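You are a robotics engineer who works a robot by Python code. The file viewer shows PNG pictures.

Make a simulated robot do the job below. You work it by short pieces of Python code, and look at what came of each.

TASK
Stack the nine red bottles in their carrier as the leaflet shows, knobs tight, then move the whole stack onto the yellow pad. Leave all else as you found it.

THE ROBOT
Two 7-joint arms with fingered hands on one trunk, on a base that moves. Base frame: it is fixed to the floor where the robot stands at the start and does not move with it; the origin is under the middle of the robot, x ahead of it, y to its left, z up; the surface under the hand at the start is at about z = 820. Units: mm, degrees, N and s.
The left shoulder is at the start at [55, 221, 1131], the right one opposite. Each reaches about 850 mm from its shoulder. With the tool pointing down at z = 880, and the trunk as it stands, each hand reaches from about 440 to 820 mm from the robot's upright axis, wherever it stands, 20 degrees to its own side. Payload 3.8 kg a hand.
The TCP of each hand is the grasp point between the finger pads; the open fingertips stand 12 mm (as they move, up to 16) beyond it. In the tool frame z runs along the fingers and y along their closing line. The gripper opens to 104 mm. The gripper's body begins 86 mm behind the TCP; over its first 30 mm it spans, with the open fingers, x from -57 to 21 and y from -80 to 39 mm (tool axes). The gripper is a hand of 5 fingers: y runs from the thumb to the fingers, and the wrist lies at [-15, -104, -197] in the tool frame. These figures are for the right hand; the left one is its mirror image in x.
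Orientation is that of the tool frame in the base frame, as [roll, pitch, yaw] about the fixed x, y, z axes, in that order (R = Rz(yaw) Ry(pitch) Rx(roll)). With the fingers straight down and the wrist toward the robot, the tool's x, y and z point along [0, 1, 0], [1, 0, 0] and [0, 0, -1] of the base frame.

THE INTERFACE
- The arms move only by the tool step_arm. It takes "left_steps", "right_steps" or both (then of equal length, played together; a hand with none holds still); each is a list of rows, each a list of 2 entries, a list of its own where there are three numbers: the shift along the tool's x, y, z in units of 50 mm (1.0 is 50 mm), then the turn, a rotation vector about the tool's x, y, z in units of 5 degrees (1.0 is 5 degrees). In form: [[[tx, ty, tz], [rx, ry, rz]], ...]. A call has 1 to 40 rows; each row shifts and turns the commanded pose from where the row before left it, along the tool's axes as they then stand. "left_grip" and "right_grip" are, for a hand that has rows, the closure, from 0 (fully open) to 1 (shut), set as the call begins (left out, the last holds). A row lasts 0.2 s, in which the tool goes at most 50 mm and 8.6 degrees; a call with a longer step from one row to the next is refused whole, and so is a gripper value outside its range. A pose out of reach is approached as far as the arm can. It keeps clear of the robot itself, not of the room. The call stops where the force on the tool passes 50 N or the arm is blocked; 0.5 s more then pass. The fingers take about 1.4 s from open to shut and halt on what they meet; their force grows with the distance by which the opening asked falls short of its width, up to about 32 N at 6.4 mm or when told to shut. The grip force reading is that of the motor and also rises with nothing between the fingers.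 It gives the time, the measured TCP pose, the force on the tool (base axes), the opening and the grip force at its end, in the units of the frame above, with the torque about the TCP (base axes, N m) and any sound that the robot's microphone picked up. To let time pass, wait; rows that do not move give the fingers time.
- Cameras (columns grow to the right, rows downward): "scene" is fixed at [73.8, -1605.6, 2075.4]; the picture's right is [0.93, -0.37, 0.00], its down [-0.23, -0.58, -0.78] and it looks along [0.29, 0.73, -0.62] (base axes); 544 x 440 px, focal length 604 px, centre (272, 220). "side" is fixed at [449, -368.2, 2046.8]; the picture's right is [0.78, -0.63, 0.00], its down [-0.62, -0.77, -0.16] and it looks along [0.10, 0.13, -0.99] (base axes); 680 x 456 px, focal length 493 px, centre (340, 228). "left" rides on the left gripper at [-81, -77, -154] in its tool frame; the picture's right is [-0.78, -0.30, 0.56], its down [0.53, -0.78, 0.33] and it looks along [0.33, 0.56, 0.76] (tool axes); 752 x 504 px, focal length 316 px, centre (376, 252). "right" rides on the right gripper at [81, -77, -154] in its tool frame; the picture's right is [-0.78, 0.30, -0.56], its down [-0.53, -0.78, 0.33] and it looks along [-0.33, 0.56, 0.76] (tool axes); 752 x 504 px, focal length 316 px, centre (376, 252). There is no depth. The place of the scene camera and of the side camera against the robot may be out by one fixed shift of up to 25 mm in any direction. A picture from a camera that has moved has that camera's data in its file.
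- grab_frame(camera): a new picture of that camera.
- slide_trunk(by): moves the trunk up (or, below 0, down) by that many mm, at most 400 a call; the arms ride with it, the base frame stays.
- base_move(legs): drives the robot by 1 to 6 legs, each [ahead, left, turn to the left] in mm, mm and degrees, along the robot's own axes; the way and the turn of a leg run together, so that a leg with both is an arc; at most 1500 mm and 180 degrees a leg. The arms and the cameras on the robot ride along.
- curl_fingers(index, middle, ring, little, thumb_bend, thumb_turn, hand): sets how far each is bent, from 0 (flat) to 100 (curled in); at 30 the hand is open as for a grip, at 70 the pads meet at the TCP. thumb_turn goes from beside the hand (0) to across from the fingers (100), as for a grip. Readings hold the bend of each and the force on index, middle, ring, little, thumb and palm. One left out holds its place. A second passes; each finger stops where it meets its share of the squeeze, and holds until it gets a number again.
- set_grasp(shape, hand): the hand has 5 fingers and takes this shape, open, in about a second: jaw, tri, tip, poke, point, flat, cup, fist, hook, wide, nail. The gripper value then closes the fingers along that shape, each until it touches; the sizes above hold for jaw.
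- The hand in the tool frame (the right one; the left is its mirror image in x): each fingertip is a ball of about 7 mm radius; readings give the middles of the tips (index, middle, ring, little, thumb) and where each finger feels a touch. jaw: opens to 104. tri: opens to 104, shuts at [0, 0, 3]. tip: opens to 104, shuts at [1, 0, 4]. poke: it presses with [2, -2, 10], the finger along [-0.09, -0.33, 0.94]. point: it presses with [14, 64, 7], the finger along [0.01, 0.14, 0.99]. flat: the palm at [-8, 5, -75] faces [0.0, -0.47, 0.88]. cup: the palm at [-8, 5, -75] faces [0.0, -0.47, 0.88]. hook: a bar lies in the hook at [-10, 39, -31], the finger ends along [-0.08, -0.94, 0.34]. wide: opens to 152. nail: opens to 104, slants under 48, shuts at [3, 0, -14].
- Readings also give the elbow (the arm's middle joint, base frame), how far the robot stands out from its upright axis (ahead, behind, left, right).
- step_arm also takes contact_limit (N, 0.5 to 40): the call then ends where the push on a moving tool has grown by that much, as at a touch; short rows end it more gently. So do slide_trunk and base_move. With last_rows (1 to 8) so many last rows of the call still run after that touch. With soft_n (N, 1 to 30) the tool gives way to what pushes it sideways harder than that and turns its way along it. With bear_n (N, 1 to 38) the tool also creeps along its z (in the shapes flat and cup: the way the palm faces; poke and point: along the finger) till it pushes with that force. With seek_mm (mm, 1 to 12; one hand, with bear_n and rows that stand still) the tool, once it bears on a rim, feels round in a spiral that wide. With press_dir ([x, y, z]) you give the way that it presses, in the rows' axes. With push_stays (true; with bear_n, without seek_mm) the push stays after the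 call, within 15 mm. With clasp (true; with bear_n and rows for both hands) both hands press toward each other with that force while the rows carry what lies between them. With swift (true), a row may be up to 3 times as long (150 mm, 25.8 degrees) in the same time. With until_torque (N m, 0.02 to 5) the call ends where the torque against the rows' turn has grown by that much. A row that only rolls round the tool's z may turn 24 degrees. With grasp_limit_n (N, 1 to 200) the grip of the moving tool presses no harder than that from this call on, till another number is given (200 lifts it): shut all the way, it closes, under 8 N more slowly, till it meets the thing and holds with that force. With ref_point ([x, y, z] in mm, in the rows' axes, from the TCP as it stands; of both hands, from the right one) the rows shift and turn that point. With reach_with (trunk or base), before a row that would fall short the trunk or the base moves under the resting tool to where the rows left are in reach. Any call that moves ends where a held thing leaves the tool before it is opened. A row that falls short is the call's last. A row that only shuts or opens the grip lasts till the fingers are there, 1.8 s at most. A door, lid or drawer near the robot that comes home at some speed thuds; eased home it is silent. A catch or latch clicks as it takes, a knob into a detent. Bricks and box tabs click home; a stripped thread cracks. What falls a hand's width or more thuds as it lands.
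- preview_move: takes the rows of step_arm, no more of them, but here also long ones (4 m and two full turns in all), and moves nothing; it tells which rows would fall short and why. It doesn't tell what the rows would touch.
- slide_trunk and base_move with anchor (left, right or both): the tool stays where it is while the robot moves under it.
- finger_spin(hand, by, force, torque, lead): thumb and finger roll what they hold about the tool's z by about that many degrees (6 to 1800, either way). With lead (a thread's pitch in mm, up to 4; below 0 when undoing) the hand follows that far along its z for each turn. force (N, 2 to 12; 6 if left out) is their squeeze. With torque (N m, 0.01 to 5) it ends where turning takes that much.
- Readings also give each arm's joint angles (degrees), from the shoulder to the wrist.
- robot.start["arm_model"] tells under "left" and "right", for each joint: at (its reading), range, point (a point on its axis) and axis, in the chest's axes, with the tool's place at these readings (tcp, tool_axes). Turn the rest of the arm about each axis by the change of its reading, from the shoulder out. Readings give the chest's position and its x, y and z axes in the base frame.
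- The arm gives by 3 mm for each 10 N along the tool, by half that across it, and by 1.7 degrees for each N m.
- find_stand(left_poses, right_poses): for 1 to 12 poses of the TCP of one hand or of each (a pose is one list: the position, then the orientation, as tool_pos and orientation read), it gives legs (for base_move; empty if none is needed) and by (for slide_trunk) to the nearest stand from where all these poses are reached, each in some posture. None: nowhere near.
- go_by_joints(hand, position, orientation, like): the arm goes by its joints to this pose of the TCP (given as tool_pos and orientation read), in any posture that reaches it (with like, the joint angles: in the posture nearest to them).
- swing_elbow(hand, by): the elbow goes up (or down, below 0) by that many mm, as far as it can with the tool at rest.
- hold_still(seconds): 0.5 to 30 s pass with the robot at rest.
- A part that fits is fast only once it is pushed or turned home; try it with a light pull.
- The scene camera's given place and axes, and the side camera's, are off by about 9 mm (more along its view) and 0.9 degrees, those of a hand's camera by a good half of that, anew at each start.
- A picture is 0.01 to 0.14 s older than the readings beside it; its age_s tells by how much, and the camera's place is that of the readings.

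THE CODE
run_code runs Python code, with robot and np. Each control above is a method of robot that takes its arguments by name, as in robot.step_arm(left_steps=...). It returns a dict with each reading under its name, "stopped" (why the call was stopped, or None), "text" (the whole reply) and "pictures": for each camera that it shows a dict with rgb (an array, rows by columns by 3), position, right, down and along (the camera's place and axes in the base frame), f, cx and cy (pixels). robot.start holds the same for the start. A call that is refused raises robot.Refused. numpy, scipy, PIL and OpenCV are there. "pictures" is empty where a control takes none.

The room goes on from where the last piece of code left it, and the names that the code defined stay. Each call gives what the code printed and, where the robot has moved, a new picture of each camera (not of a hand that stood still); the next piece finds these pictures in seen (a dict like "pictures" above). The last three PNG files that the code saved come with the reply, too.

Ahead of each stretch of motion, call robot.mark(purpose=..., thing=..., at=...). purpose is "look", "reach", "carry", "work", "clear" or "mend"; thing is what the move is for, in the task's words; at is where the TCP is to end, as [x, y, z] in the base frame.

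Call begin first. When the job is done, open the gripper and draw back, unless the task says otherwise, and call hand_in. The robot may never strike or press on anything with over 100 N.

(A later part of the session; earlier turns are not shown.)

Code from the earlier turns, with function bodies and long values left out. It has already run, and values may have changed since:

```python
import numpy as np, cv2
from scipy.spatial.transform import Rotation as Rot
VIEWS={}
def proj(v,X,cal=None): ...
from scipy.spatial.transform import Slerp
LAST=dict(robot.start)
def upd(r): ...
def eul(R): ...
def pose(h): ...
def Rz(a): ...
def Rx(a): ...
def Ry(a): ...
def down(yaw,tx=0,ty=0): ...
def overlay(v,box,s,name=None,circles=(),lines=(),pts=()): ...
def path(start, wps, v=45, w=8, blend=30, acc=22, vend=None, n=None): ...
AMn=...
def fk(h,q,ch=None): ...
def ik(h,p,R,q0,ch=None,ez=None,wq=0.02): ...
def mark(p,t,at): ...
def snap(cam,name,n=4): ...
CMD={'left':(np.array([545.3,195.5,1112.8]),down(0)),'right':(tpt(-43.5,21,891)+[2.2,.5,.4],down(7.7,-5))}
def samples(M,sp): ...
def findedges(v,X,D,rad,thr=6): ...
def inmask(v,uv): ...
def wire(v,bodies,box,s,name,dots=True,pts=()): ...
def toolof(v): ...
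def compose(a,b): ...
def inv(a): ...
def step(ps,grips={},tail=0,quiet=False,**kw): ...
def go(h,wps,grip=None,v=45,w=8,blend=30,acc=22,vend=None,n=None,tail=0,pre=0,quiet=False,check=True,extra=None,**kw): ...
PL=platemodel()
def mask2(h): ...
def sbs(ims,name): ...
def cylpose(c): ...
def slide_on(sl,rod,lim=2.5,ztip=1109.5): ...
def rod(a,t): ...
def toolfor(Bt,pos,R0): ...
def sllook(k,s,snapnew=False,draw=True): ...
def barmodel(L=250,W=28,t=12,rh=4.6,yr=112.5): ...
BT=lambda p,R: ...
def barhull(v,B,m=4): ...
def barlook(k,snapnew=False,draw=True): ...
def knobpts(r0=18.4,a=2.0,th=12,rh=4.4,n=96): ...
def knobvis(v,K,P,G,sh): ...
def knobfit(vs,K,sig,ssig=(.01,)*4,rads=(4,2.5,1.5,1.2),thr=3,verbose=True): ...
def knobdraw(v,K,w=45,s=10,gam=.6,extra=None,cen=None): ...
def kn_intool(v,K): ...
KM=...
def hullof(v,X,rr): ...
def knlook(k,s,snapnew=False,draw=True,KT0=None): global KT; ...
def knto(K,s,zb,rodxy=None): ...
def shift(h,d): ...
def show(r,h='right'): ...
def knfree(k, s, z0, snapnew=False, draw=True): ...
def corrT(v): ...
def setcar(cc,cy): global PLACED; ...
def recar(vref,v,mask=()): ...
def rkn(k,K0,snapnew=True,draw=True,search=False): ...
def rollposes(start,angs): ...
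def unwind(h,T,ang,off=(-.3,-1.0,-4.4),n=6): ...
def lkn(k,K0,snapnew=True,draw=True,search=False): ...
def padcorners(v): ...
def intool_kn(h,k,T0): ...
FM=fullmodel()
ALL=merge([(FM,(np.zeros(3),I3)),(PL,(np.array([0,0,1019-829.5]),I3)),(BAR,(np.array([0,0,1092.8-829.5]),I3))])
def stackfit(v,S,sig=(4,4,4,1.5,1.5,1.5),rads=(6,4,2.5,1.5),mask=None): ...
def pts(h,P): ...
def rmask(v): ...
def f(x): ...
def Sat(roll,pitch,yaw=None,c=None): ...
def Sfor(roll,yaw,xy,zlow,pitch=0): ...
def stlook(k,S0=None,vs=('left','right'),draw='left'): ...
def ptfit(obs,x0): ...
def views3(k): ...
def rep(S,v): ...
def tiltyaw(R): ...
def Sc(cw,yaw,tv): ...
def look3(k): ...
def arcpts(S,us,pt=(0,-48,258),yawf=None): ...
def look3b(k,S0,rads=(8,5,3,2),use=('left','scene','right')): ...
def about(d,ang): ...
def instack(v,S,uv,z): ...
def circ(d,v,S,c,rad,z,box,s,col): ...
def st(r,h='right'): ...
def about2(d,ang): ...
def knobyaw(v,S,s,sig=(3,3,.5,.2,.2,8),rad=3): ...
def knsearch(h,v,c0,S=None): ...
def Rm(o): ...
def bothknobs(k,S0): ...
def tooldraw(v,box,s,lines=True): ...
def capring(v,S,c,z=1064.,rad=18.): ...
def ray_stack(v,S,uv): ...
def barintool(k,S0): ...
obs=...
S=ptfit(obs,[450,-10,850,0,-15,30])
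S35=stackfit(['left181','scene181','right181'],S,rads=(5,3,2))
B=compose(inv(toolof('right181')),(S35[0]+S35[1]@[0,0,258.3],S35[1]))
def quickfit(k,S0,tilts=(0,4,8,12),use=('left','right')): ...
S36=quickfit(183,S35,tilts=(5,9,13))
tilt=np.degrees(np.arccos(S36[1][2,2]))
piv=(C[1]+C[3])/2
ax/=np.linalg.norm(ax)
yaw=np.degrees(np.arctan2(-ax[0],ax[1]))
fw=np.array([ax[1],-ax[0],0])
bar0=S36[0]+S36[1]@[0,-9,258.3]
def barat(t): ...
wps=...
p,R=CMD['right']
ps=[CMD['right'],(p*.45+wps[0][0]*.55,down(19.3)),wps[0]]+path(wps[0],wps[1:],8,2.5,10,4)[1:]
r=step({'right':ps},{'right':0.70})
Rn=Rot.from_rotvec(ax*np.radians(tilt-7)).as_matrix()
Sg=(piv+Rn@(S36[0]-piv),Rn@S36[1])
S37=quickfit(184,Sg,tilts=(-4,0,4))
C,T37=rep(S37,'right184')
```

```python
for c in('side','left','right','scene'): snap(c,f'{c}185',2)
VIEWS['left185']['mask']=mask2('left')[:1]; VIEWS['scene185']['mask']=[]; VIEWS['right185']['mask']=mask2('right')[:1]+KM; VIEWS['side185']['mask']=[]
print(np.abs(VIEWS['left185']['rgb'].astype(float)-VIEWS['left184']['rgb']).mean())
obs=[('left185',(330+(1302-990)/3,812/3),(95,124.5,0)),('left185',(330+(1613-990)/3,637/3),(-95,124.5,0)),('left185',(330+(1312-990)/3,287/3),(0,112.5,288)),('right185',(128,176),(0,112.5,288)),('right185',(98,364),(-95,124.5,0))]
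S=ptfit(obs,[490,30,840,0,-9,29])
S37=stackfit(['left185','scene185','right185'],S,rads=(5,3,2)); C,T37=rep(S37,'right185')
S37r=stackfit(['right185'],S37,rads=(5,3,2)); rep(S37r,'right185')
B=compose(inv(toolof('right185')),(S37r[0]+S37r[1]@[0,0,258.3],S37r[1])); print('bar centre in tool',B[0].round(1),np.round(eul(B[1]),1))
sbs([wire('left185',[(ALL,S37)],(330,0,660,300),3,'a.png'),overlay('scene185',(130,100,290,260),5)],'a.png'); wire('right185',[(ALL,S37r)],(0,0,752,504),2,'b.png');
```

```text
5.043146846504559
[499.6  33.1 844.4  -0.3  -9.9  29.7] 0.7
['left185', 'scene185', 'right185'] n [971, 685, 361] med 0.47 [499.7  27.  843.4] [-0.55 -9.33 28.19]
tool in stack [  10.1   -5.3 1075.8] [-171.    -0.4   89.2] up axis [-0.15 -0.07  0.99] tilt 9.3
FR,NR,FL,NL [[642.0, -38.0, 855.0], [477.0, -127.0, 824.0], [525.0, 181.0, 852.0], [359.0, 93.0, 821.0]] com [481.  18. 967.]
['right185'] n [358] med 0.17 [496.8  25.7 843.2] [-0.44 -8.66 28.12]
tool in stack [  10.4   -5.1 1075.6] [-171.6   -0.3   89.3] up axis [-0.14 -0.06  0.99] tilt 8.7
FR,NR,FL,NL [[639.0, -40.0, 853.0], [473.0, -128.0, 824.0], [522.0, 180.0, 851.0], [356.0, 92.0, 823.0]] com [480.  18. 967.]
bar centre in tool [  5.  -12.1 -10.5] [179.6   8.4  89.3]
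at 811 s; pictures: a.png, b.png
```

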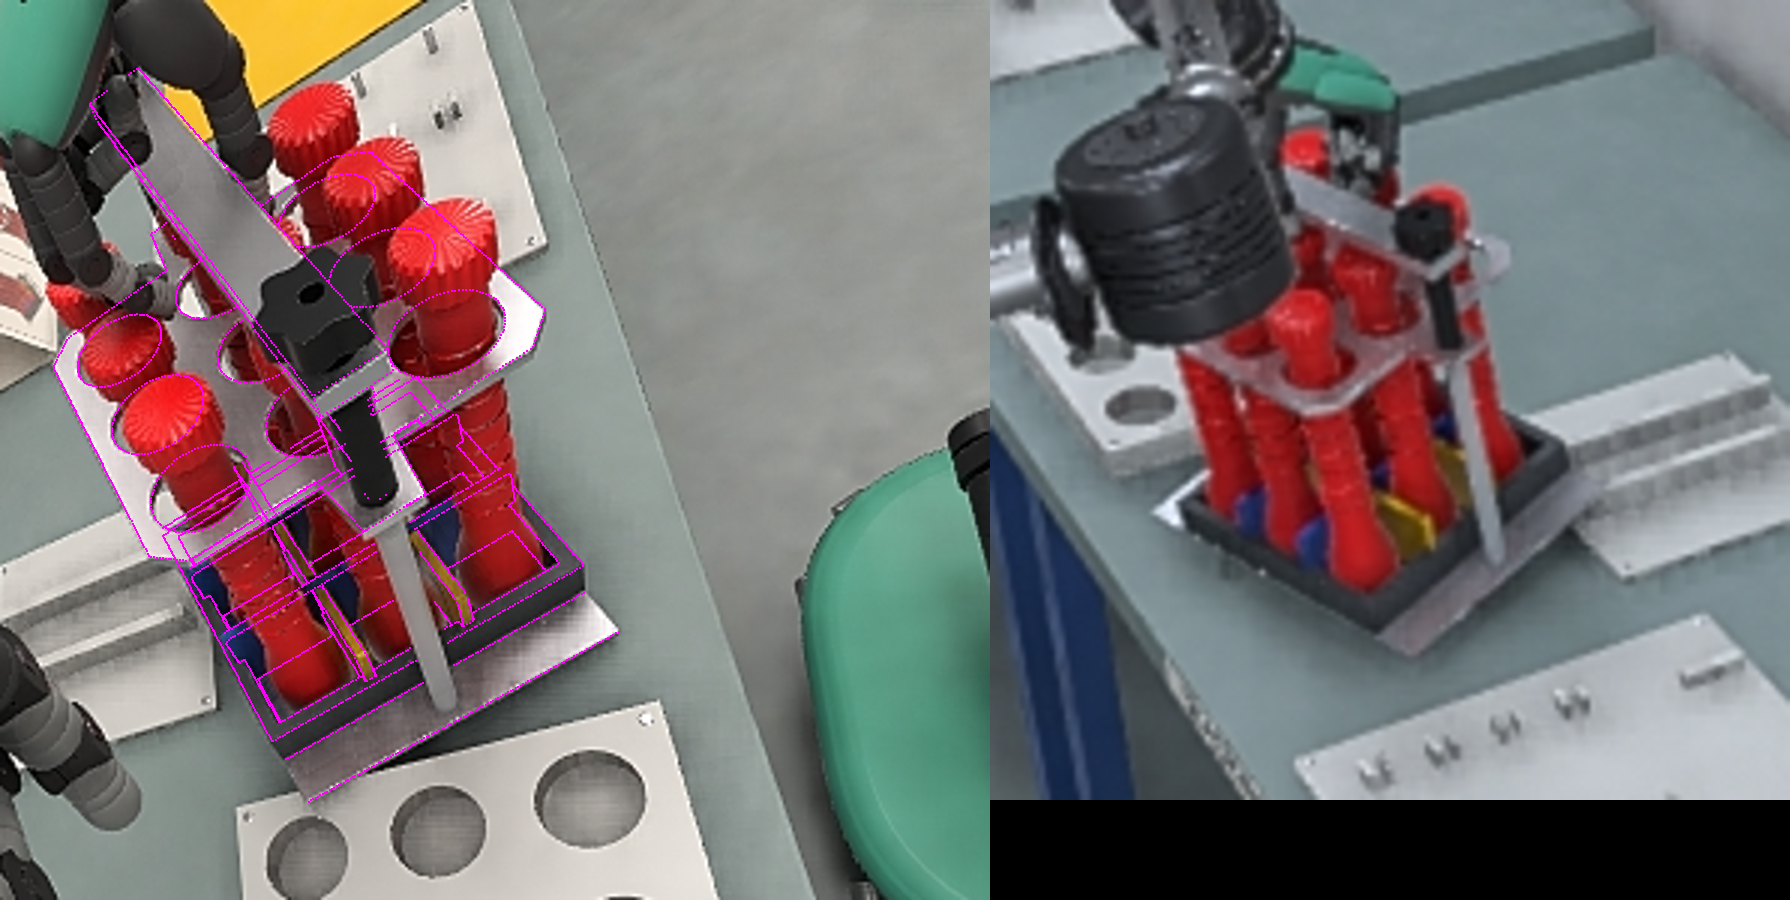

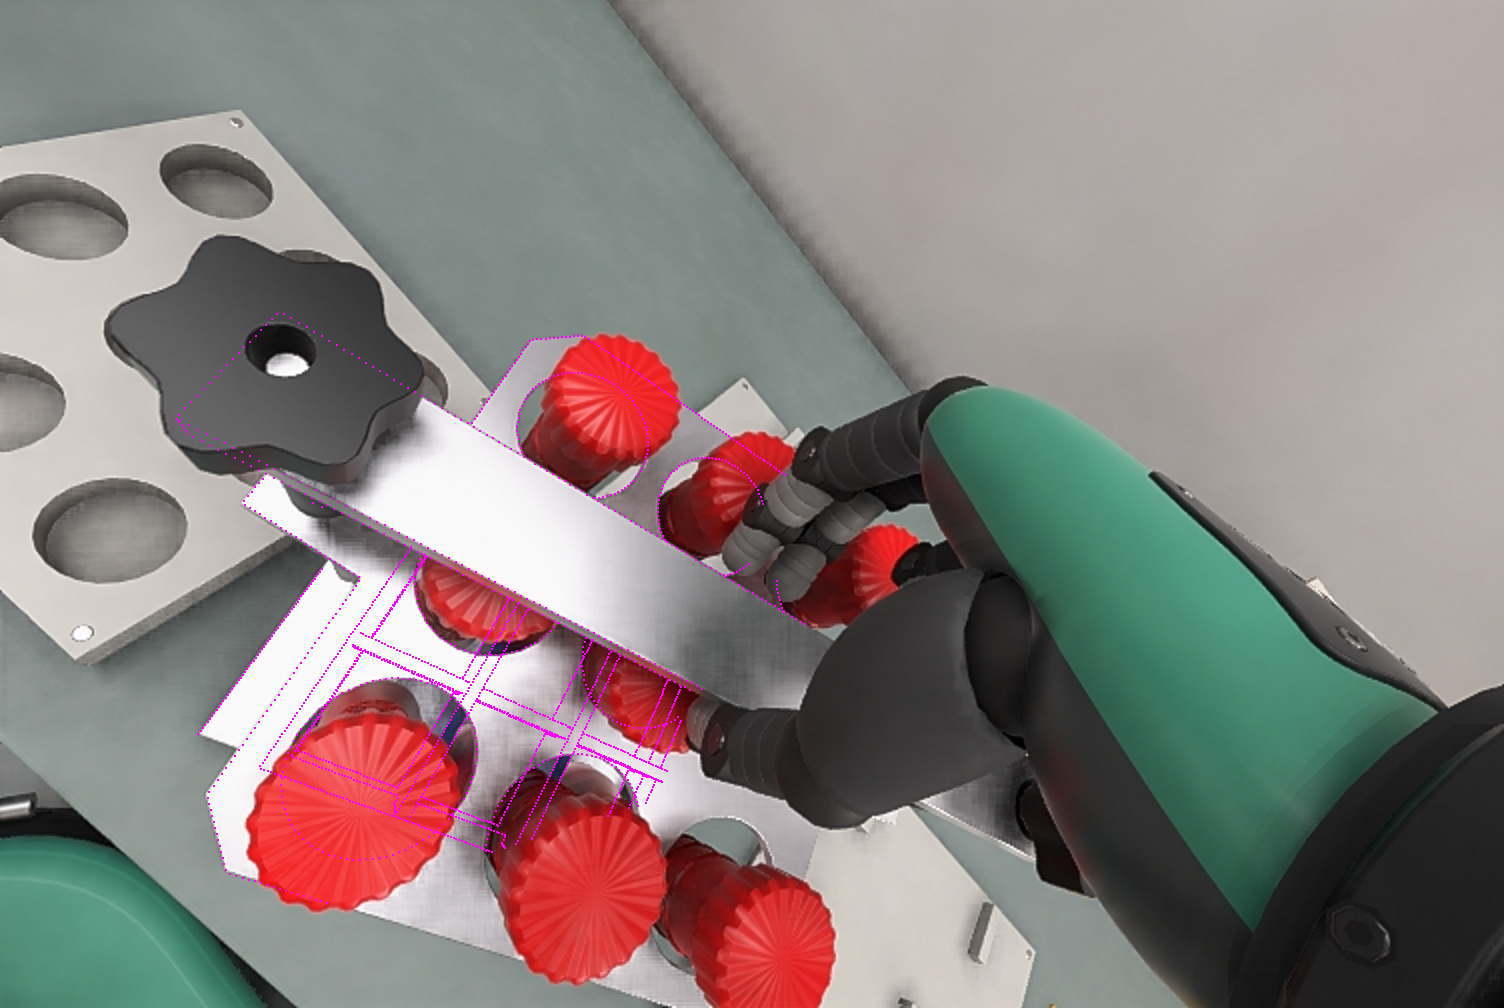

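```python
snap('right','right186',1); VIEWS['right186']['mask']=mask2('right')[:1]+KM
S38=stackfit(['right186'],S37r,rads=(7,4,2)); rep(S38,'right186')
TGT=(np.array([0,0.5,1089.5-829.5]),down(0))
want=compose(S38,TGT); pm_,Rm_=pose('right'); err=pm_-CMD['right'][0]; print('err',err.round(1))
tg_=(want[0]-0.6*err,Rz(1.2)@want[1]); print(tg_[0].round(1),np.round(eul(tg_[1]),1))
mark('mend','the bar of the stack: grip it by its sides',want[0])
p,R=CMD['right']; mid=(p+(tg_[0]-p)*np.array([.6,.6,.35]),Slerp([0,1],Rot.from_matrix([R,tg_[1]]))(.5).as_matrix())
r=go('right',[mid,tg_],v=5,w=2.5,acc=3,check=False,tail=1); st(r)
S39,T39=barintool(187,S38)
snap('left','left187',2); VIEWS['left187']['mask']=mask2('left')[:1]; S39l=stackfit(['left187'],S37,rads=(6,3,2))
sbs([wire('right187',[(ALL,S39)],(100,100,520,504),2,'a.png'),overlay('left187',(330,20,490,160),5)],'a.png');
```

```text
['right186'] n [376] med 0.18 [497.7  21.9 842.9] [-0.94 -7.9  27.14]
tool in stack [   8.3   -3.9 1076.2] [-172.3   -0.9   90.3] up axis [-0.13 -0.05  0.99] tilt 8.0
FR,NR,FL,NL [[639.0, -46.0, 853.0], [471.0, -132.0, 826.0], [526.0, 176.0, 848.0], [358.0, 90.0, 822.0]] com [481.  16. 967.]
err [ 4.7 -2.  -4.7]
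[ 460.9   11.  1103.2] [172.1   0.9 118.2]
t 814.8 stopped: None
right [465.7, 10.1, 1098.6] [172.2, 0.8, 116.6] F [0.1, -0.5, -1.1] T [0.03, 0.02, 0.02] gap 30.8 ff [0.0, 0.0, 0.1, 0.0, 0.1, 0.1] err [ 4.8 -0.9 -4.6] rows 5 q [ 108   21 -100  111   59  -63   74]
814.8 None [465.7, 10.1, 1098.6] [172.2, 0.8, 116.6] F [0.1, -0.5, -1.1] T [0.03, 0.02, 0.02] [58.0, 58.0, 95.0, 96.0, 58.0, 100.0] [0.0, 0.0, 0.1, 0.0, 0.1, 0.1] [[8.3, 22.6, 4.0], [-9.2, 22.4, 4.1], [-24.6, -8.3, -54.9], [-37.5, -8.3, -61.5], [0.5, -25.0, 3.5]] None
['right187'] n [345] med 0.22 [497.2  20.4 840.8] [ 0.17 -8.2  26.13]
tool in stack [   4.5    5.7 1090.3] [-179.7    1.    90.7] up axis [-0.13 -0.07  0.99] tilt 8.2
FR,NR,FL,NL [[637.0, -50.0, 848.0], [468.0, -132.0, 821.0], [527.0, 174.0, 849.0], [359.0, 91.0, 822.0]] com [481.  12. 964.]
bar underside middle in tool [-5.5 -4.6  7.6] tips in stack [[27.0, 14.2, 1086.0], [27.0, -3.3, 1086.2], [-20.5, 5.8, 1086.9]]
['left187'] n [1033] med 0.41 [500.7  19.9 841.6] [-0.09 -8.57 25.84]
at 817 s; pictures: scene, right, side, a.png
```

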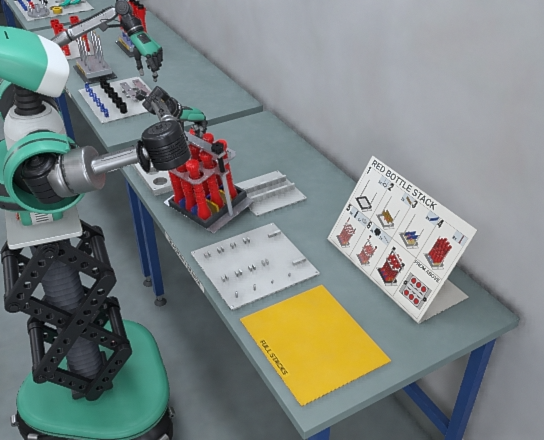

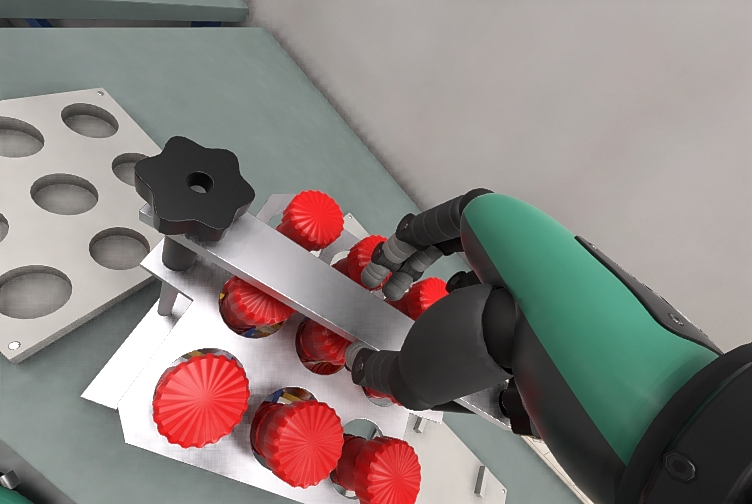

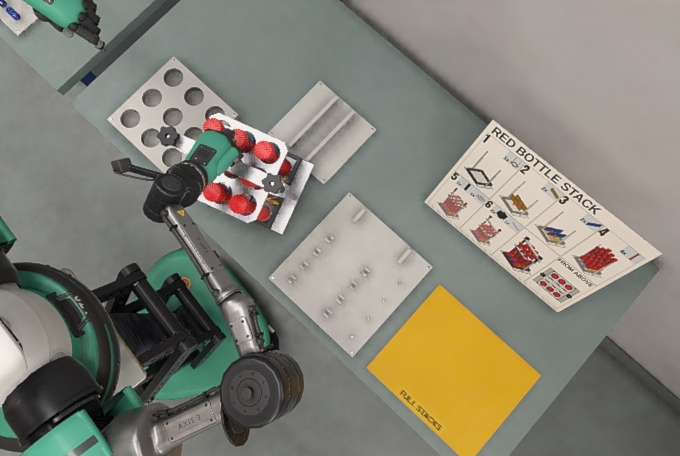

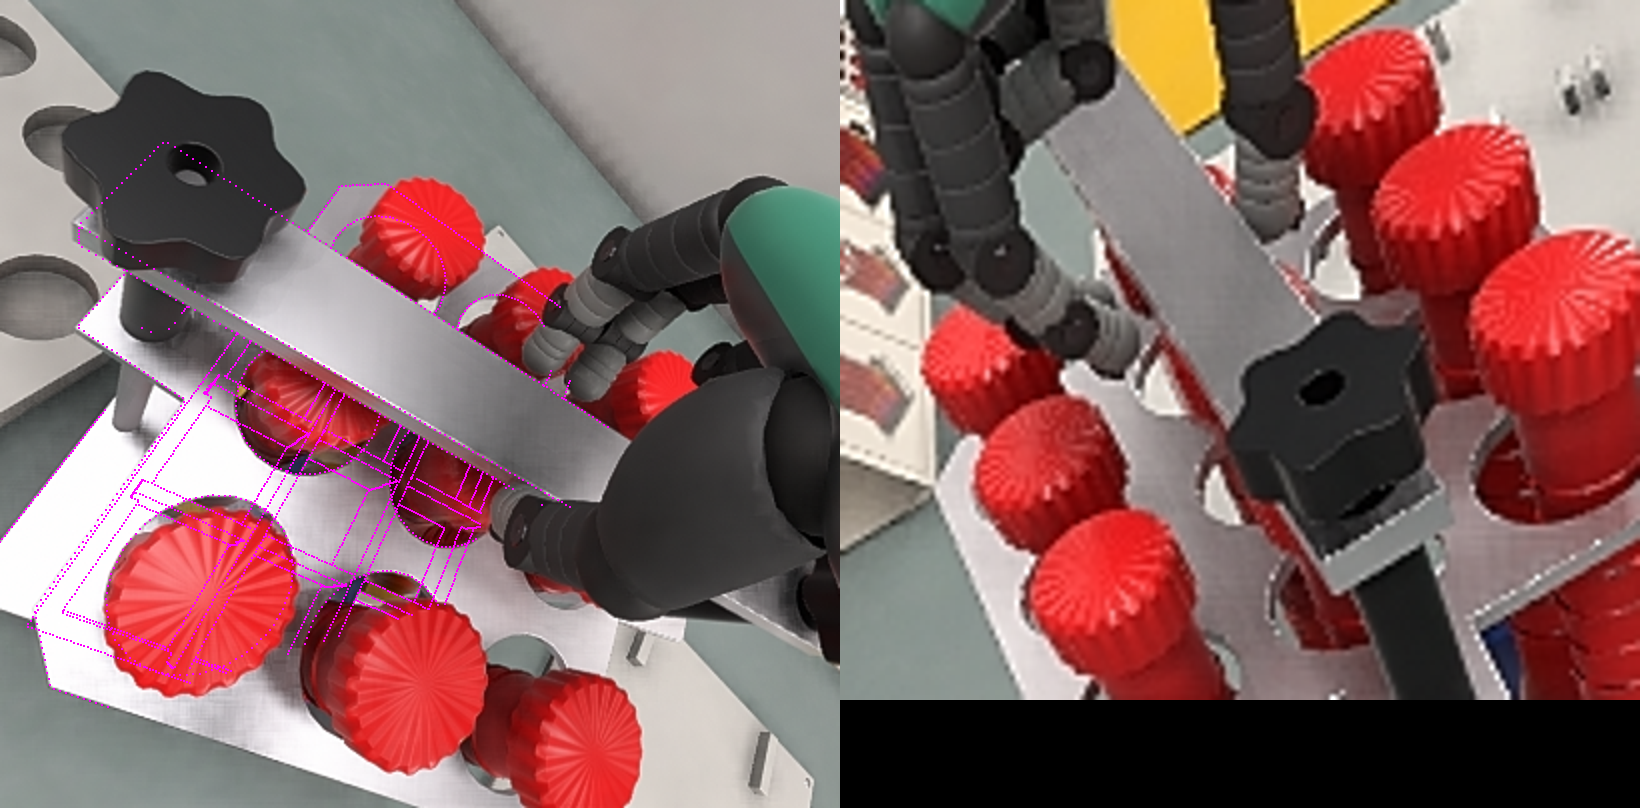

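```python
p,R=CMD['right']; d_=R@np.array([-6.5,-4.8,1.0])
r=step({'right':[CMD['right']]+[(p+d_*u,R) for u in(.35,.75,1)]},quiet=True); st(r)
def barintool(k,S0,n=1):
    v=f'right{k}'; snap('right',v,n); VIEWS[v]['mask']=mask2('right')[:1]+KM
    S=stackfit([v],S0,rads=(5,3,2)); C,T=rep(S,v); B=compose(inv(toolof(v)),(S[0]+S[1]@[0,0,253.3],S[1]))
    tp=T[0]+np.array(LAST['right_fingertips'])@T[1].T+[0,0,829.5]; print('bar underside middle in tool',B[0].round(1),'tips in stack',tp[[0,1,4]].round(1).tolist())
    return S,T,tp
S40,T40,tp=barintool(188,S39)
ok=abs(T40[0][1])<3.5 and abs(T40[0][0])<3.5 and 1083.3<tp[[0,1],2].mean()<1088
if ok:
    r=step({'right':[CMD['right']]*5},{'right':1},grasp_limit_n=32); st(r); print(r['right_finger_force'])
    S41,T41,tp=barintool(189,S40)
    snap('left','left189',1); sbs([wire('right189',[(ALL,S41)],(100,100,520,504),2,'a.png'),overlay('left189',(330,20,490,160),5)],'a.png')
print(ok)
```

```text
819.5 None [465.5, 2.3, 1098.9] [172.0, 0.8, 116.7] F [1.9, 0.3, 1.0] T [0.01, 0.01, 0.01] [57.0, 57.0, 95.0, 96.0, 58.0, 100.0] [0.1, 0.2, 0.1, 0.1, 0.0, 0.1] [[8.7, 23.4, 4.1], [-9.3, 24.1, 3.7], [-24.6, -8.3, -54.9], [-37.5, -8.3, -61.5], [1.0, -23.7, 2.9]] None
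['right188'] n [253] med 0.24 [502.5  18.2 837.4] [ 0.24 -8.76 25.06]
tool in stack [   0.1    0.9 1093.5] [-179.2    0.9   91.8] up axis [-0.14 -0.07  0.99] tilt 8.8
FR,NR,FL,NL [[641.0, -54.0, 846.0], [471.0, -134.0, 817.0], [536.0, 171.0, 847.0], [365.0, 92.0, 818.0]] com [485.  10. 961.]
bar underside middle in tool [-0.7 -0.  10.7] tips in stack [[23.2, 10.2, 1088.9], [24.5, -7.7, 1089.6], [-23.6, 1.1, 1091.0]]
False
at 819 s; pictures: scene, right, side
```

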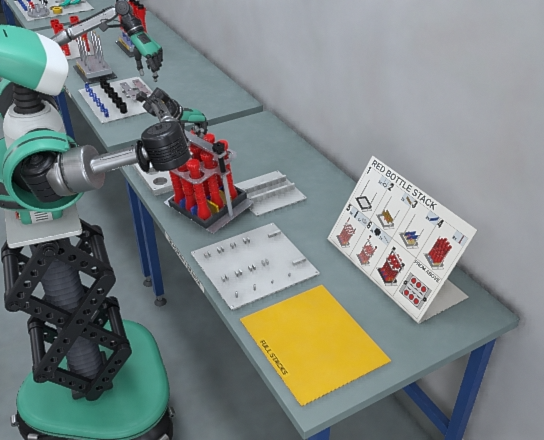

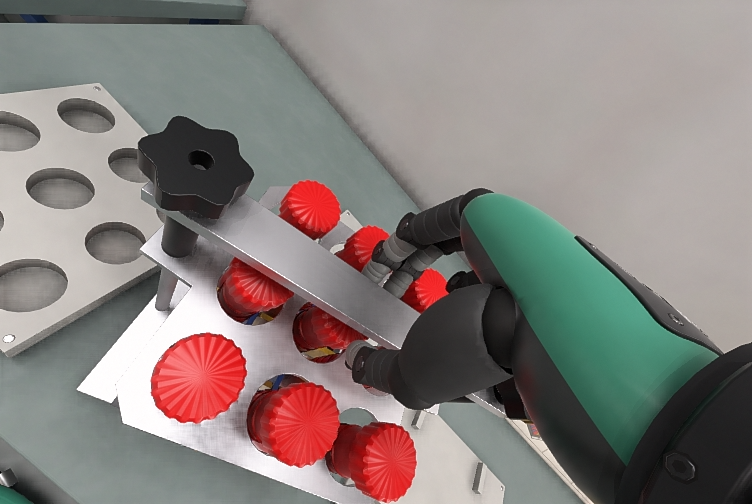

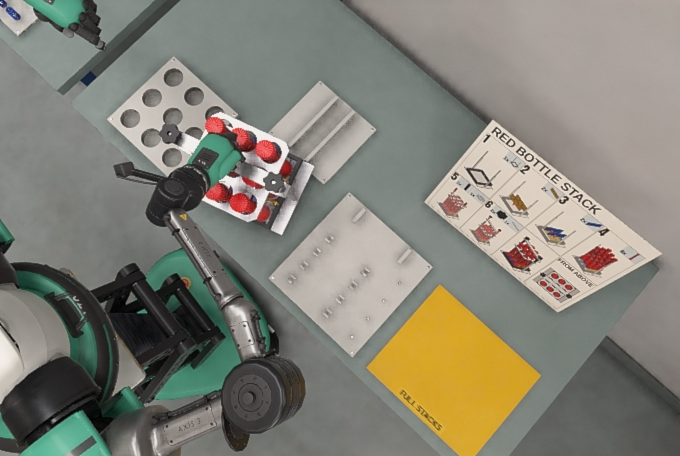

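```python
snap('right','right189',1); snap('left','left189',1); VIEWS['right189']['mask']=mask2('right')[:1]+KM; VIEWS['left189']['mask']=mask2('left')[:1]
S41l=stackfit(['left189'],S39l,rads=(7,4,2)); rep(S41l,'right189')
A_=compose(S41l,inv(S39l)); S0=compose(A_,S39)
S41=stackfit(['right189'],S0,rads=(5,3,2)); C,T41=rep(S41,'right189')
print((T41[0]+np.array(LAST['right_fingertips'])@T41[1].T+[0,0,829.5])[[0,1,4]].round(1))
sbs([wire('right189',[(ALL,S41)],(60,80,520,504),2,'a.png'),wire('left189',[(ALL,S41l)],(330,0,600,300),3,'a.png')],'a.png');
```

```text
['left189'] n [1074] med 0.38 [500.5  18.6 840.7] [-0.16 -7.57 25.01]
tool in stack [  -4.1   -2.2 1090. ] [179.6   0.6  91.8] up axis [-0.12 -0.05  0.99] tilt 7.6
FR,NR,FL,NL [[639.0, -54.0, 848.0], [468.0, -134.0, 823.0], [534.0, 172.0, 847.0], [363.0, 92.0, 822.0]] com [485.  12. 965.]
['right189'] n [342] med 0.28 [498.   15.7 838.6] [ 0.18 -7.01 24.98]
tool in stack [  -3.     0.9 1091.7] [179.1   0.9  91.8] up axis [-0.11 -0.05  0.99] tilt 7.0
FR,NR,FL,NL [[637.0, -57.0, 844.0], [466.0, -137.0, 821.0], [531.0, 169.0, 845.0], [360.0, 89.0, 822.0]] com [484.   9. 963.]
[[  20.2   10.3 1087.8]
 [  21.5   -7.7 1088.5]
 [ -26.6    1.1 1088.4]]
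at 819 s; pictures: a.png
```

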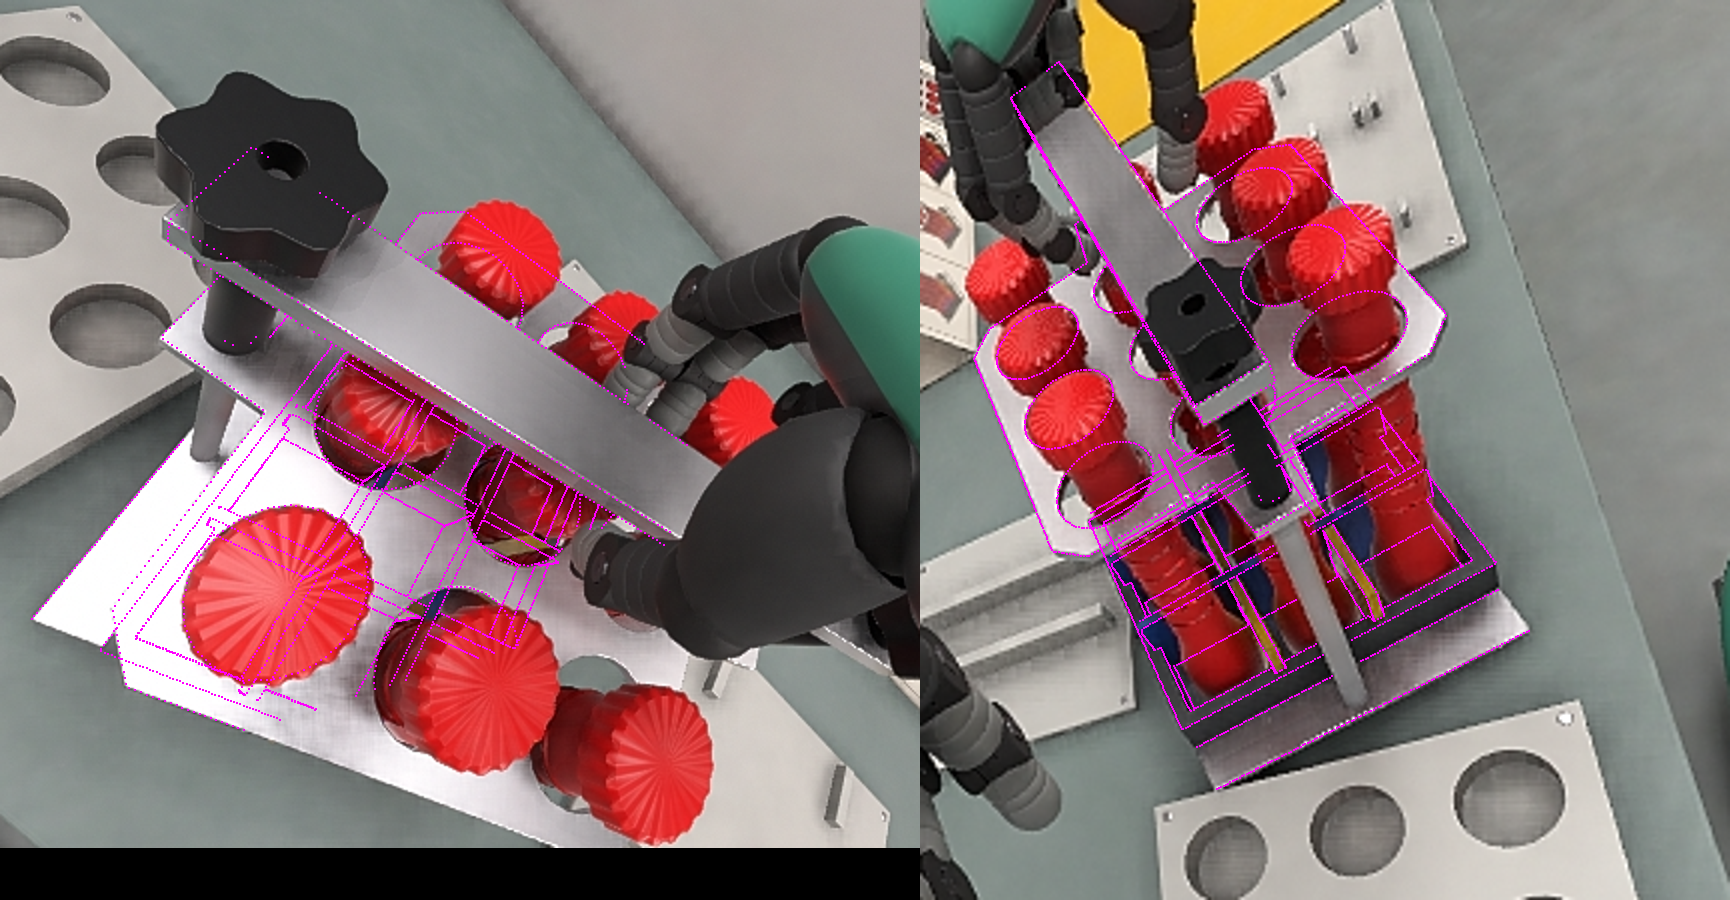

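```python
p,R=CMD['right']; d_=R@np.array([0,3.0,3.2])
r=step({'right':[CMD['right']]+[(p+d_*u,R) for u in(.5,1)]},quiet=True); st(r)
S42,T42,tp=barintool(190,S41,n=3)
ok=abs(T42[0][1])<3.5 and abs(T42[0][0])<3 and 1083.3<tp[[0,1],2].mean()<1087.2
if ok:
    r=step({'right':[CMD['right']]*5},{'right':1},grasp_limit_n=32); st(r); print(r['right_finger_force'])
    S43,T43,tp=barintool(191,S42)
    snap('left','left191',1); sbs([wire('right191',[(ALL,S43)],(100,100,520,504),2,'a.png'),overlay('left191',(330,20,490,160),5)],'a.png')
print(ok)
```

```text
820.1 None [466.8, 2.4, 1096.2] [172.4, 1.0, 116.6] F [0.3, 0.2, 0.8] T [-0.02, 0.02, 0.0] [57.0, 58.0, 95.0, 96.0, 58.0, 100.0] [0.0, 0.1, 0.0, 0.0, 0.0, 0.0] [[9.1, 22.8, 3.8], [-9.0, 22.7, 4.1], [-24.6, -8.3, -54.9], [-37.5, -8.3, -61.5], [1.0, -23.7, 2.9]] None
['right190'] n [350] med 0.3 [496.3  17.6 838.7] [ 0.25 -6.94 25.09]
tool in stack [  -0.9    0.9 1088.2] [179.2   0.9  91.8] up axis [-0.11 -0.06  0.99] tilt 6.9
FR,NR,FL,NL [[635.0, -55.0, 844.0], [464.0, -135.0, 821.0], [529.0, 171.0, 845.0], [359.0, 91.0, 822.0]] com [483.  11. 963.]
bar underside middle in tool [-0.8  0.8  5.4] tips in stack [[21.6, 10.6, 1084.6], [22.1, -7.5, 1084.6], [-24.6, 1.0, 1085.0]]
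t 821.6 stopped: None
right [467.1, -0.2, 1104.8] [171.6, 0.7, 116.4] F [2.0, -2.1, 12.4] T [0.1, -0.04, -0.09] gap 10.5 ff [0.0, 0.0, 0.1, 0.0, 0.1, 0.0] err [ 4.2 -4.9  5.9] rows 4 q [ 108   23 -101  111   58  -63   74]
821.6 None [467.1, -0.2, 1104.8] [171.6, 0.7, 116.4] F [2.0, -2.1, 12.4] T [0.1, -0.04, -0.09] [74.0, 74.0, 97.0, 98.0, 83.0, 100.0] [0.0, 0.0, 0.1, 0.0, 0.1, 0.0] [[8.1, -3.5, -2.1], [-12.0, -1.9, -3.9], [-25.2, -7.5, -58.2], [-36.4, -8.5, -63.7], [2.4, 13.9, -10.8]] None
32.1
['right191'] n [338] med 0.32 [498.4  17.7 840.7] [ 0.1  -7.08 25.02]
tool in stack [   0.4   -0.4 1095. ] [178.8   0.9  91.7] up axis [-0.11 -0.05  0.99] tilt 7.1
FR,NR,FL,NL [[637.0, -55.0, 847.0], [466.0, -135.0, 823.0], [532.0, 171.0, 847.0], [361.0, 91.0, 824.0]] com [485.  11. 965.]
bar underside middle in tool [ 0.6 -0.6 12.2] tips in stack [[-3.4, 7.6, 1096.9], [-1.2, -12.4, 1099.0], [14.0, 2.6, 1106.0]]
True
at 822 s; pictures: scene, right, side, a.png
```

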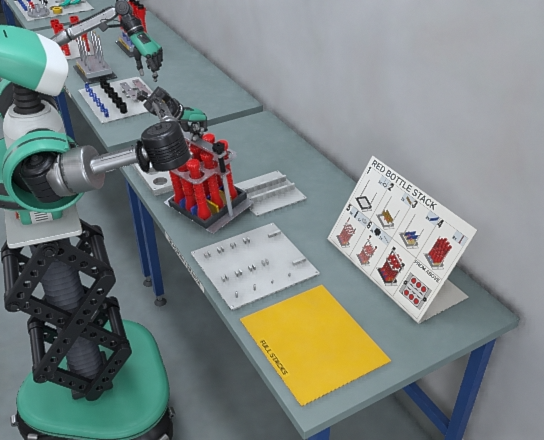

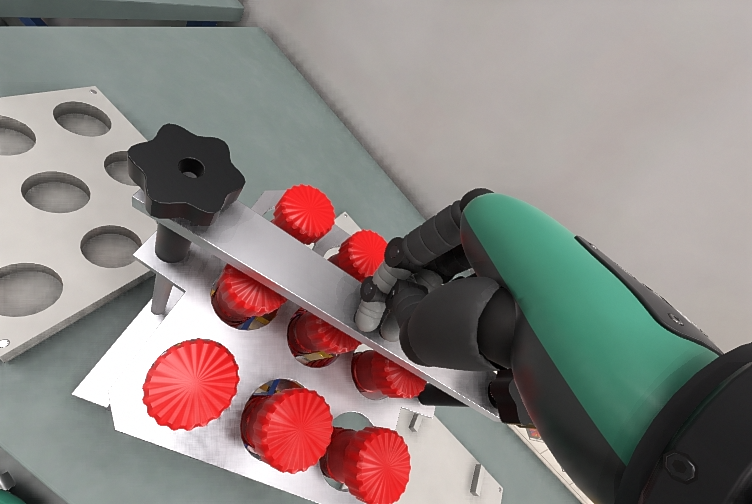

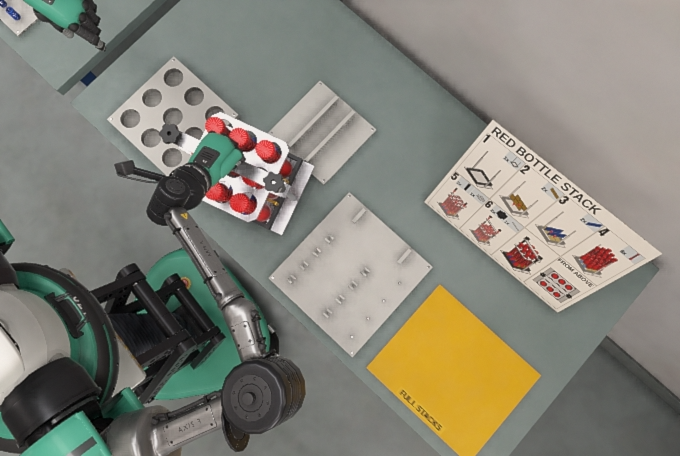

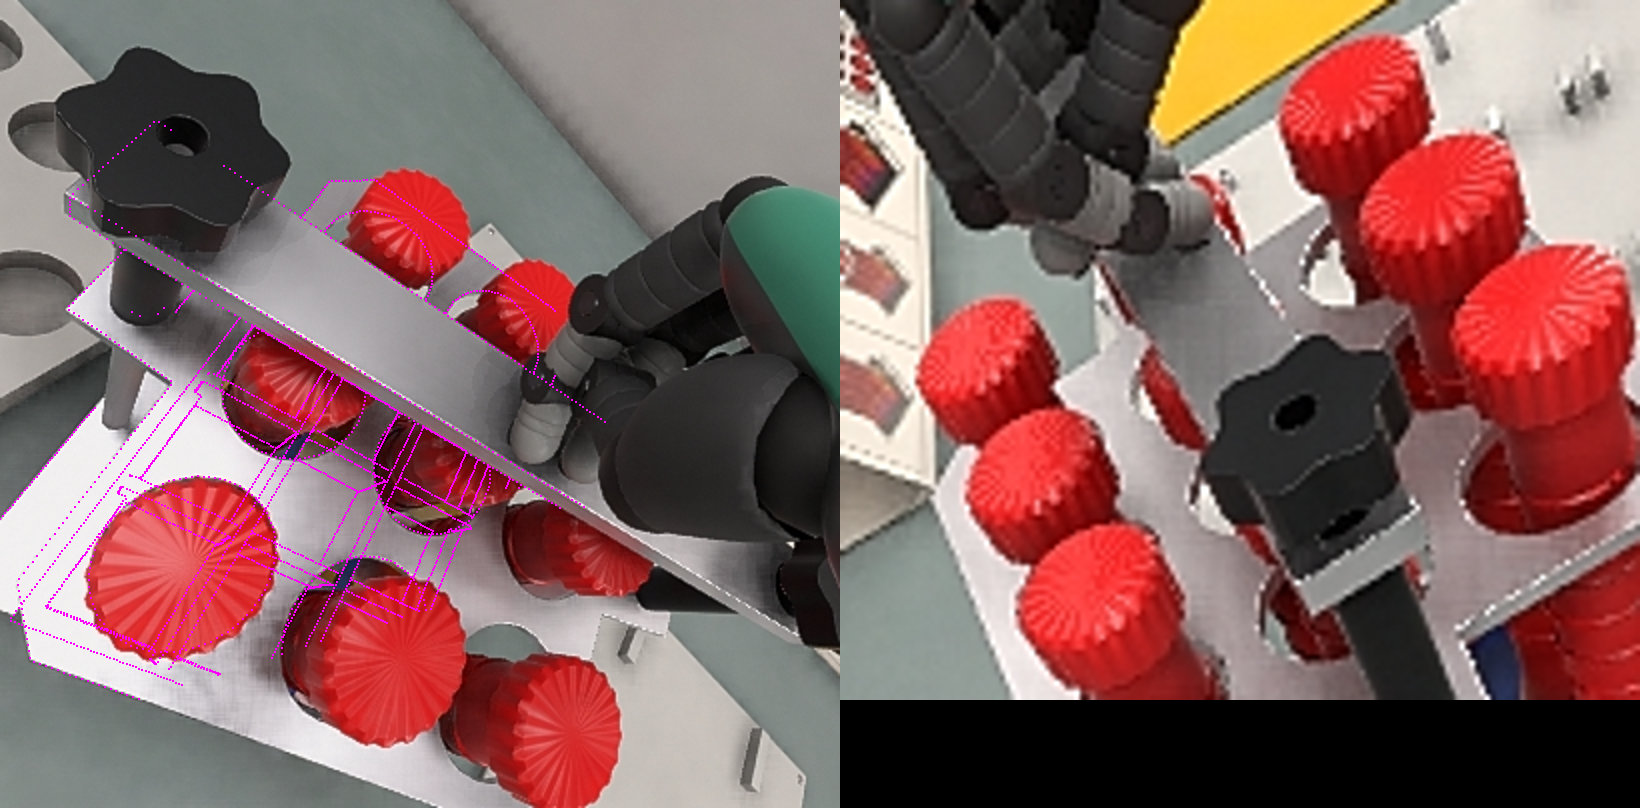

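```python
print({k:(np.round(v,1).tolist() if hasattr(v,'shape') and v.size<80 else type(v)) for k,v in PL.items()})
PP,DP=samples(PL,2.); e_=PP[np.abs(PP[:,1])>88]; print('ear x',np.abs(e_[np.abs(e_[:,1])>100][:,0]).max(),'y',np.abs(e_[:,1]).max(),'z',PP[:,2].min(),PP[:,2].max(),'side',np.abs(PP[np.abs(PP[:,0])>25][:,1]).max(),'x',np.abs(PP[:,0]).max())
def forkframe(h,zrod=43,drop=0,roll=5.5,pitch=4,out=0,dx=0):
    s=-1 if h=='right' else 1
    R0=np.array([[0,0,1],[1,0,0],[0,1,0]],float).T if h=='right' else np.array([[0,0,-1],[1,0,0],[0,-1,0]],float).T
    R=Ry(roll)@Rx(-s*pitch)@R0
    cpt_=np.array([14.5*(1 if h=='right' else -1),5,20.5-zrod])   # tool point that meets the plate's edge
    return (np.array([5+dx,s*(92+out),1013-829.5-drop])-R@cpt_,R)
for h in('left','right'):
    F_=forkframe(h); print(h,(F_[0]+[0,0,829.5]).round(1),F_[1].round(2).tolist())
Snow=S42
def chain(h,poses,q):
    for nm,(p,R) in poses:
        q,e=ik(h,p,R,q); J=fk(h,q)[2]; print(h,nm,p.round(0),q.round(0),round(e,1),'elbow',J[3].round(0),'wrist',J[5].round(0))
    return q
Scar=(np.array([490,-70,880.]),Rz(8))
for h in('left','right'):
    q=np.array(LAST[h+'_joint angles']); P0=pose(h); P1=compose(Snow,forkframe(h,drop=9,out=85))
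    mids=[(f'u{u}',(P0[0]*(1-u)+P1[0]*u+[0,(-1 if h=='right' else 1)*80*np.sin(np.pi*u),60*np.sin(np.pi*u)],Slerp([0,1],Rot.from_matrix([P0[1],P1[1]]))(u).as_matrix())) for u in(.25,.5,.75)]
    chain(h,mids+[('pre',P1),('in',compose(Snow,forkframe(h,drop=9))),('carry',compose(Scar,forkframe(h))),('down',compose((Scar[0]-[0,0,60],Scar[1]),forkframe(h))),('out',compose((Scar[0]-[0,0,60],Scar[1]),forkframe(h,out=90)))],q)
```

```text
{'E': <class 'list'>, 'B': <class 'list'>, 'minL': <class 'int'>, 'poly': <class 'list'>}
ear x 16.875 y 127.5 z 0.0 0.0 side 91.5 x 94.0
left [  -1.2   68.5 1000.6] [[-0.1, 1.0, 0.01], [-0.07, 0.0, -1.0], [-0.99, -0.1, 0.07]]
right [  -1.2  -68.5 1000.6] [[0.1, 1.0, 0.01], [-0.07, 0.0, 1.0], [0.99, -0.1, 0.07]]
left u0.25 [ 406.  333. 1182.] [ 75.  94. -63.  87. 143. -80. -46.] 0.0 elbow [  42.  430. 1272.] wrist [ 360.  495. 1330.]
left u0.5 [ 408.  313. 1153.] [ 86. 101. -89.  92. 164. -65. -42.] 0.0 elbow [   7.  429. 1264.] wrist [ 326.  505. 1234.]
left u0.75 [ 411.  247. 1089.] [ 132.  116. -143.  108.  164.  -43.  -33.] 0.0 elbow [ -41.  407. 1171.] wrist [ 281.  428. 1104.]
left pre [ 413.  147. 1000.] [ 118.  117. -147.  130.  164.   -7.  -18.] 69.8 elbow [ -66.  404. 1187.] wrist [ 228.  304. 1075.]
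left in [ 449.   70. 1000.] [  83.   65. -137.  115.  100.   61.   61.] 0.0 elbow [ 166.  394. 1217.] wrist [272. 204. 969.]
left carry [ 479.   -2. 1051.] [  95.   59. -136.  113.   95.   42.   79.] 0.0 elbow [ 199.  377. 1248.] wrist [ 346.  177. 1033.]
left down [479.  -2. 991.] [  86.   53. -136.  104.   92.   49.   81.] 0.0 elbow [ 223.  356. 1220.] wrist [346. 177. 973.]
left out [467.  87. 991.] [  93.   63. -145.  102.   77.   52.   95.] 0.0 elbow [ 181.  388. 1238.] wrist [334. 266. 973.]
right u0.25 [ 486.  -89. 1121.] [100.  49. -95. 114.  79. -42.  53.] 0.0 elbow [ 242. -508. 1287.] wrist [ 411. -225. 1282.]
right u0.5 [ 505. -146. 1112.] [ 78.  58. -78. 103. 116. -37.  17.] 0.0 elbow [ 205. -538. 1222.] wrist [ 463. -334. 1226.]
right u0.75 [ 524. -155. 1068.] [ 56.  50. -63.  84. 143. -46.  -7.] 0.0 elbow [ 208. -511. 1146.] wrist [ 505. -373. 1113.]
right pre [ 543. -131.  999.] [ 46.  28. -55.  53. 157. -64. -20.] 0.0 elbow [ 230. -422. 1078.] wrist [ 532. -352.  967.]
right in [507. -54. 999.] [ 42.  27. -57.  67. 155. -50. -20.] 0.0 elbow [ 214. -418. 1060.] wrist [ 496. -275.  967.]
right carry [ 498. -138. 1051.] [ 32.  51. -51.  98. 161. -25. -11.] 0.0 elbow [ 146. -519. 1094.] wrist [ 420. -347. 1033.]
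right down [ 498. -138.  991.] [ 27.  45. -49.  89. 162. -31. -19.] 0.0 elbow [ 142. -496. 1066.] wrist [ 420. -347.  973.]
right out [ 511. -227.  991.] [ 27.  50. -45.  81. 164. -44. -18.] 0.0 elbow [ 134. -517. 1084.] wrist [ 432. -436.  973.]
at 822 s; pictures: none, as the robot has not moved
```

```python
print(LAST.get('chest position'),[k for k in LAST if 'chest' in k or 'trunk' in k or 'robot' in k or 'stands' in k])
def selfmotion(h,p,R,ch=None):
    sols=[]; rng=np.random.default_rng(0); m=AMn[h]
    for i in range(60):
        q0=np.array([rng.uniform(-30,130),rng.uniform(0,100),rng.uniform(-140,20),rng.uniform(50,130),rng.uniform(-160,160),rng.uniform(-90,90),rng.uniform(-150,150)])
        q,e=ik(h,p,R,q0,ch)
        if e<.5: sols.append((fk(h,q,ch)[2][3],q))
    return sols
def marg(h,q): r_=AMn[h]['rng']; return np.minimum(q-r_[:,0],r_[:,1]-q).min()
for h in('left','right'):
    for nm,P_ in [('pre',compose(Snow,forkframe(h,drop=9,out=70))),('in',compose(Snow,forkframe(h,drop=9))),('carry',compose((np.array([530,-80,880.]),Rz(8)),forkframe(h)))]:
        so=selfmotion(h,*P_); print(h,nm)
        for sg in(-1,1):
            L_=sorted([s for s in so if s[1][5]*sg>0],key=lambda s:s[0][2])
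            for el,q in L_[::max(1,len(L_)//4)]: print('   ',el.round(0),q.round(0),round(marg(h,q)))
```

```text
[-8.6, -84.3, 1261.3] ['trunk travel left (down, up)', 'robot x, y, heading', 'stands out', 'chest position', 'chest axes']
left pre
    [-38.  94. 978.] [-17. -11.  30. 116.  92. -59.   3.] 12
    [ -83.  261. 1020.] [-30.  24.  11. 116. 132. -28. -15.] 28
    [  14.  412. 1159.] [ -23.   72.  -22.  116. -115.  -37. -102.] 28
    [  78.  422. 1210.] [  50.   82. -103.  116.  -99.  -52. -109.] 28
    [  94.  421. 1221.] [  74.   80. -128.  116.  -96.  -55. -109.] 19
    [ -83.  231. 1007.] [-28.  17.  14. 116. -58.  33. 172.] 0
    [ -73.  315. 1051.] [-32.  37.   5. 116. -16.  21. 140.] 28
    [  71.  422. 1204.] [ 36.  82. -88. 116.  80.  50.  72.] 28
    [  81.  422. 1212.] [  56.   82. -109.  116.   82.   52.   71.] 28
    [ 107.  419. 1229.] [  86.   78. -142.  116.   86.   58.   70.] 5
left in
    [-44. 109. 978.] [-18.  -7.  15. 115.  91. -45.   2.] 16
    [ -47.  273. 1012.] [-22.  28.  -3. 115. 140. -15. -25.] 24
    [ -26.  324. 1042.] [ -20.   41.  -11.  115. -162.  -13.  -75.] 2
    [ 101.  406. 1166.] [  37.   72.  -85.  115.  -90.  -45. -121.] 29
    [ 143.  401. 1200.] [  71.   69. -123.  115.  -83.  -55. -120.] 24
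    [-55. 232. 996.] [-22.  19.   2. 115. -62.  22. 172.] 0
    [ -39.  297. 1024.] [-21.  34.  -7. 115. -17.  13. 136.] 29
    [  82.  404. 1150.] [ 21.  71. -67. 115.  86.  40.  59.] 29
    [ 114.  406. 1176.] [ 49.  72. -98. 115.  92.  48.  59.] 29
    [ 153.  399. 1207.] [  76.   68. -129.  115.   98.   58.   60.] 18
left carry
    [ 66. 125. 969.] [  3.  -3.   7. 106.  74. -54.  27.] 20
    [  93.  316. 1036.] [ 11.  40. -27. 106. 117. -15.  20.] 38
    [ 114.  347. 1073.] [ 20.  50. -40. 106. 164.  -8. -19.] 0
    [ 139.  368. 1115.] [  34.   57.  -59.  106. -129.  -12.  -77.] 35
    [ 243.  340. 1273.] [ 102.   47. -144.  106.  -79.  -48.  -95.] 3
    [  89.  308. 1029.] [  10.   38.  -24.  106.  -68.   17. -156.] 16
    [ 110.  343. 1066.] [ 18.  48. -37. 106. -28.   9. 172.] 0
    [ 132.  363. 1103.] [ 29.  55. -53. 106.  37.  10. 114.] 38
    [ 177.  377. 1175.] [ 63.  61. -94. 106.  80.  24.  84.] 38
    [ 212.  366. 1228.] [  87.   56. -124.  106.   92.   36.   83.] 23
right pre
    [ 203. -304. 1022.] [ 32.  -1.   8.  56.  89. -85.  -3.] 22
    [ 204. -366. 1030.] [ 34.  14. -19.  56. 118. -72.  -7.] 37
    [ 221. -415. 1065.] [ 42.  26. -48.  56. 149. -62. -17.] 15
    [ 260. -439. 1134.] [  64.   33.  -95.   56. -164.  -60.  -37.] 0
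    [ 282. -427. 1170.] [  76.   30. -120.   56. -141.  -64.  -46.] 23
    [ 206. -376. 1035.] [ 35.  16. -24.  56. -57.  70. 172.] 0
    [ 220. -413. 1062.] [ 42.  26. -46.  56. -33.  63. 164.] 8
    [ 261. -438. 1135.] [ 65.  33. -96.  56.  17.  60. 143.] 29
    [ 286. -424. 1175.] [  78.   29. -124.   56.   43.   65.  133.] 23
    [ 305. -394. 1205.] [  86.   21. -147.   56.   66.   73.  126.] 0
right in
    [ 168. -283. 1001.] [ 25.  -4.   1.  67.  90. -77.  -0.] 19
    [ 180. -355. 1012.] [ 28.  12. -24.  67. 117. -62.  -4.] 35
    [ 205. -407. 1047.] [ 38.  25. -49.  67. 146. -52. -15.] 18
    [ 256. -436. 1124.] [  62.   32.  -93.   67. -164.  -49.  -41.] 0
    [ 309. -386. 1215.] [  88.   19. -144.   67. -111.  -65.  -62.] 3
    [ 189. -381. 1024.] [ 31.  18. -34.  67. -51.  57. 172.] 0
    [ 205. -407. 1047.] [ 38.  25. -49.  67. -34.  52. 165.] 7
    [ 261. -436. 1133.] [ 64.  32. -97.  67.  21.  49. 137.] 35
    [ 287. -421. 1175.] [  77.   28. -121.   67.   46.   55.  125.] 26
    [ 312. -378. 1220.] [  89.   18. -147.   67.   72.   67.  117.] 0
right carry
    [ 134. -341.  987.] [ 17.   7.   2.  88.  90. -64.  21.] 30
    [ 167. -206. 1019.] [ 27. -23.  34.  88.  58. -91.  13.] 0
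    [ 161. -489. 1071.] [ 32.  43. -42.  88. 145. -33.   1.] 19
    [ 199. -520. 1150.] [  58.   53.  -81.   88. -164.  -30.  -34.] 0
    [ 272. -472. 1277.] [ 102.   38. -147.   88. -103.  -53.  -66.] 0
    [ 140. -291.  988.] [  19.   -4.   12.   88. -101.   73. -160.] 12
    [ 152. -472. 1050.] [  27.   38.  -33.   88.  -47.   37. -172.] 0
    [ 171. -502. 1092.] [ 37.  47. -52.  88. -21.  31. 172.] 0
    [ 228. -515. 1205.] [  80.   51. -111.   88.   46.   36.  127.] 36
    [ 260. -489. 1258.] [  98.   43. -138.   88.   69.   48.  117.] 9
at 822 s; pictures: none, as the robot has not moved
```

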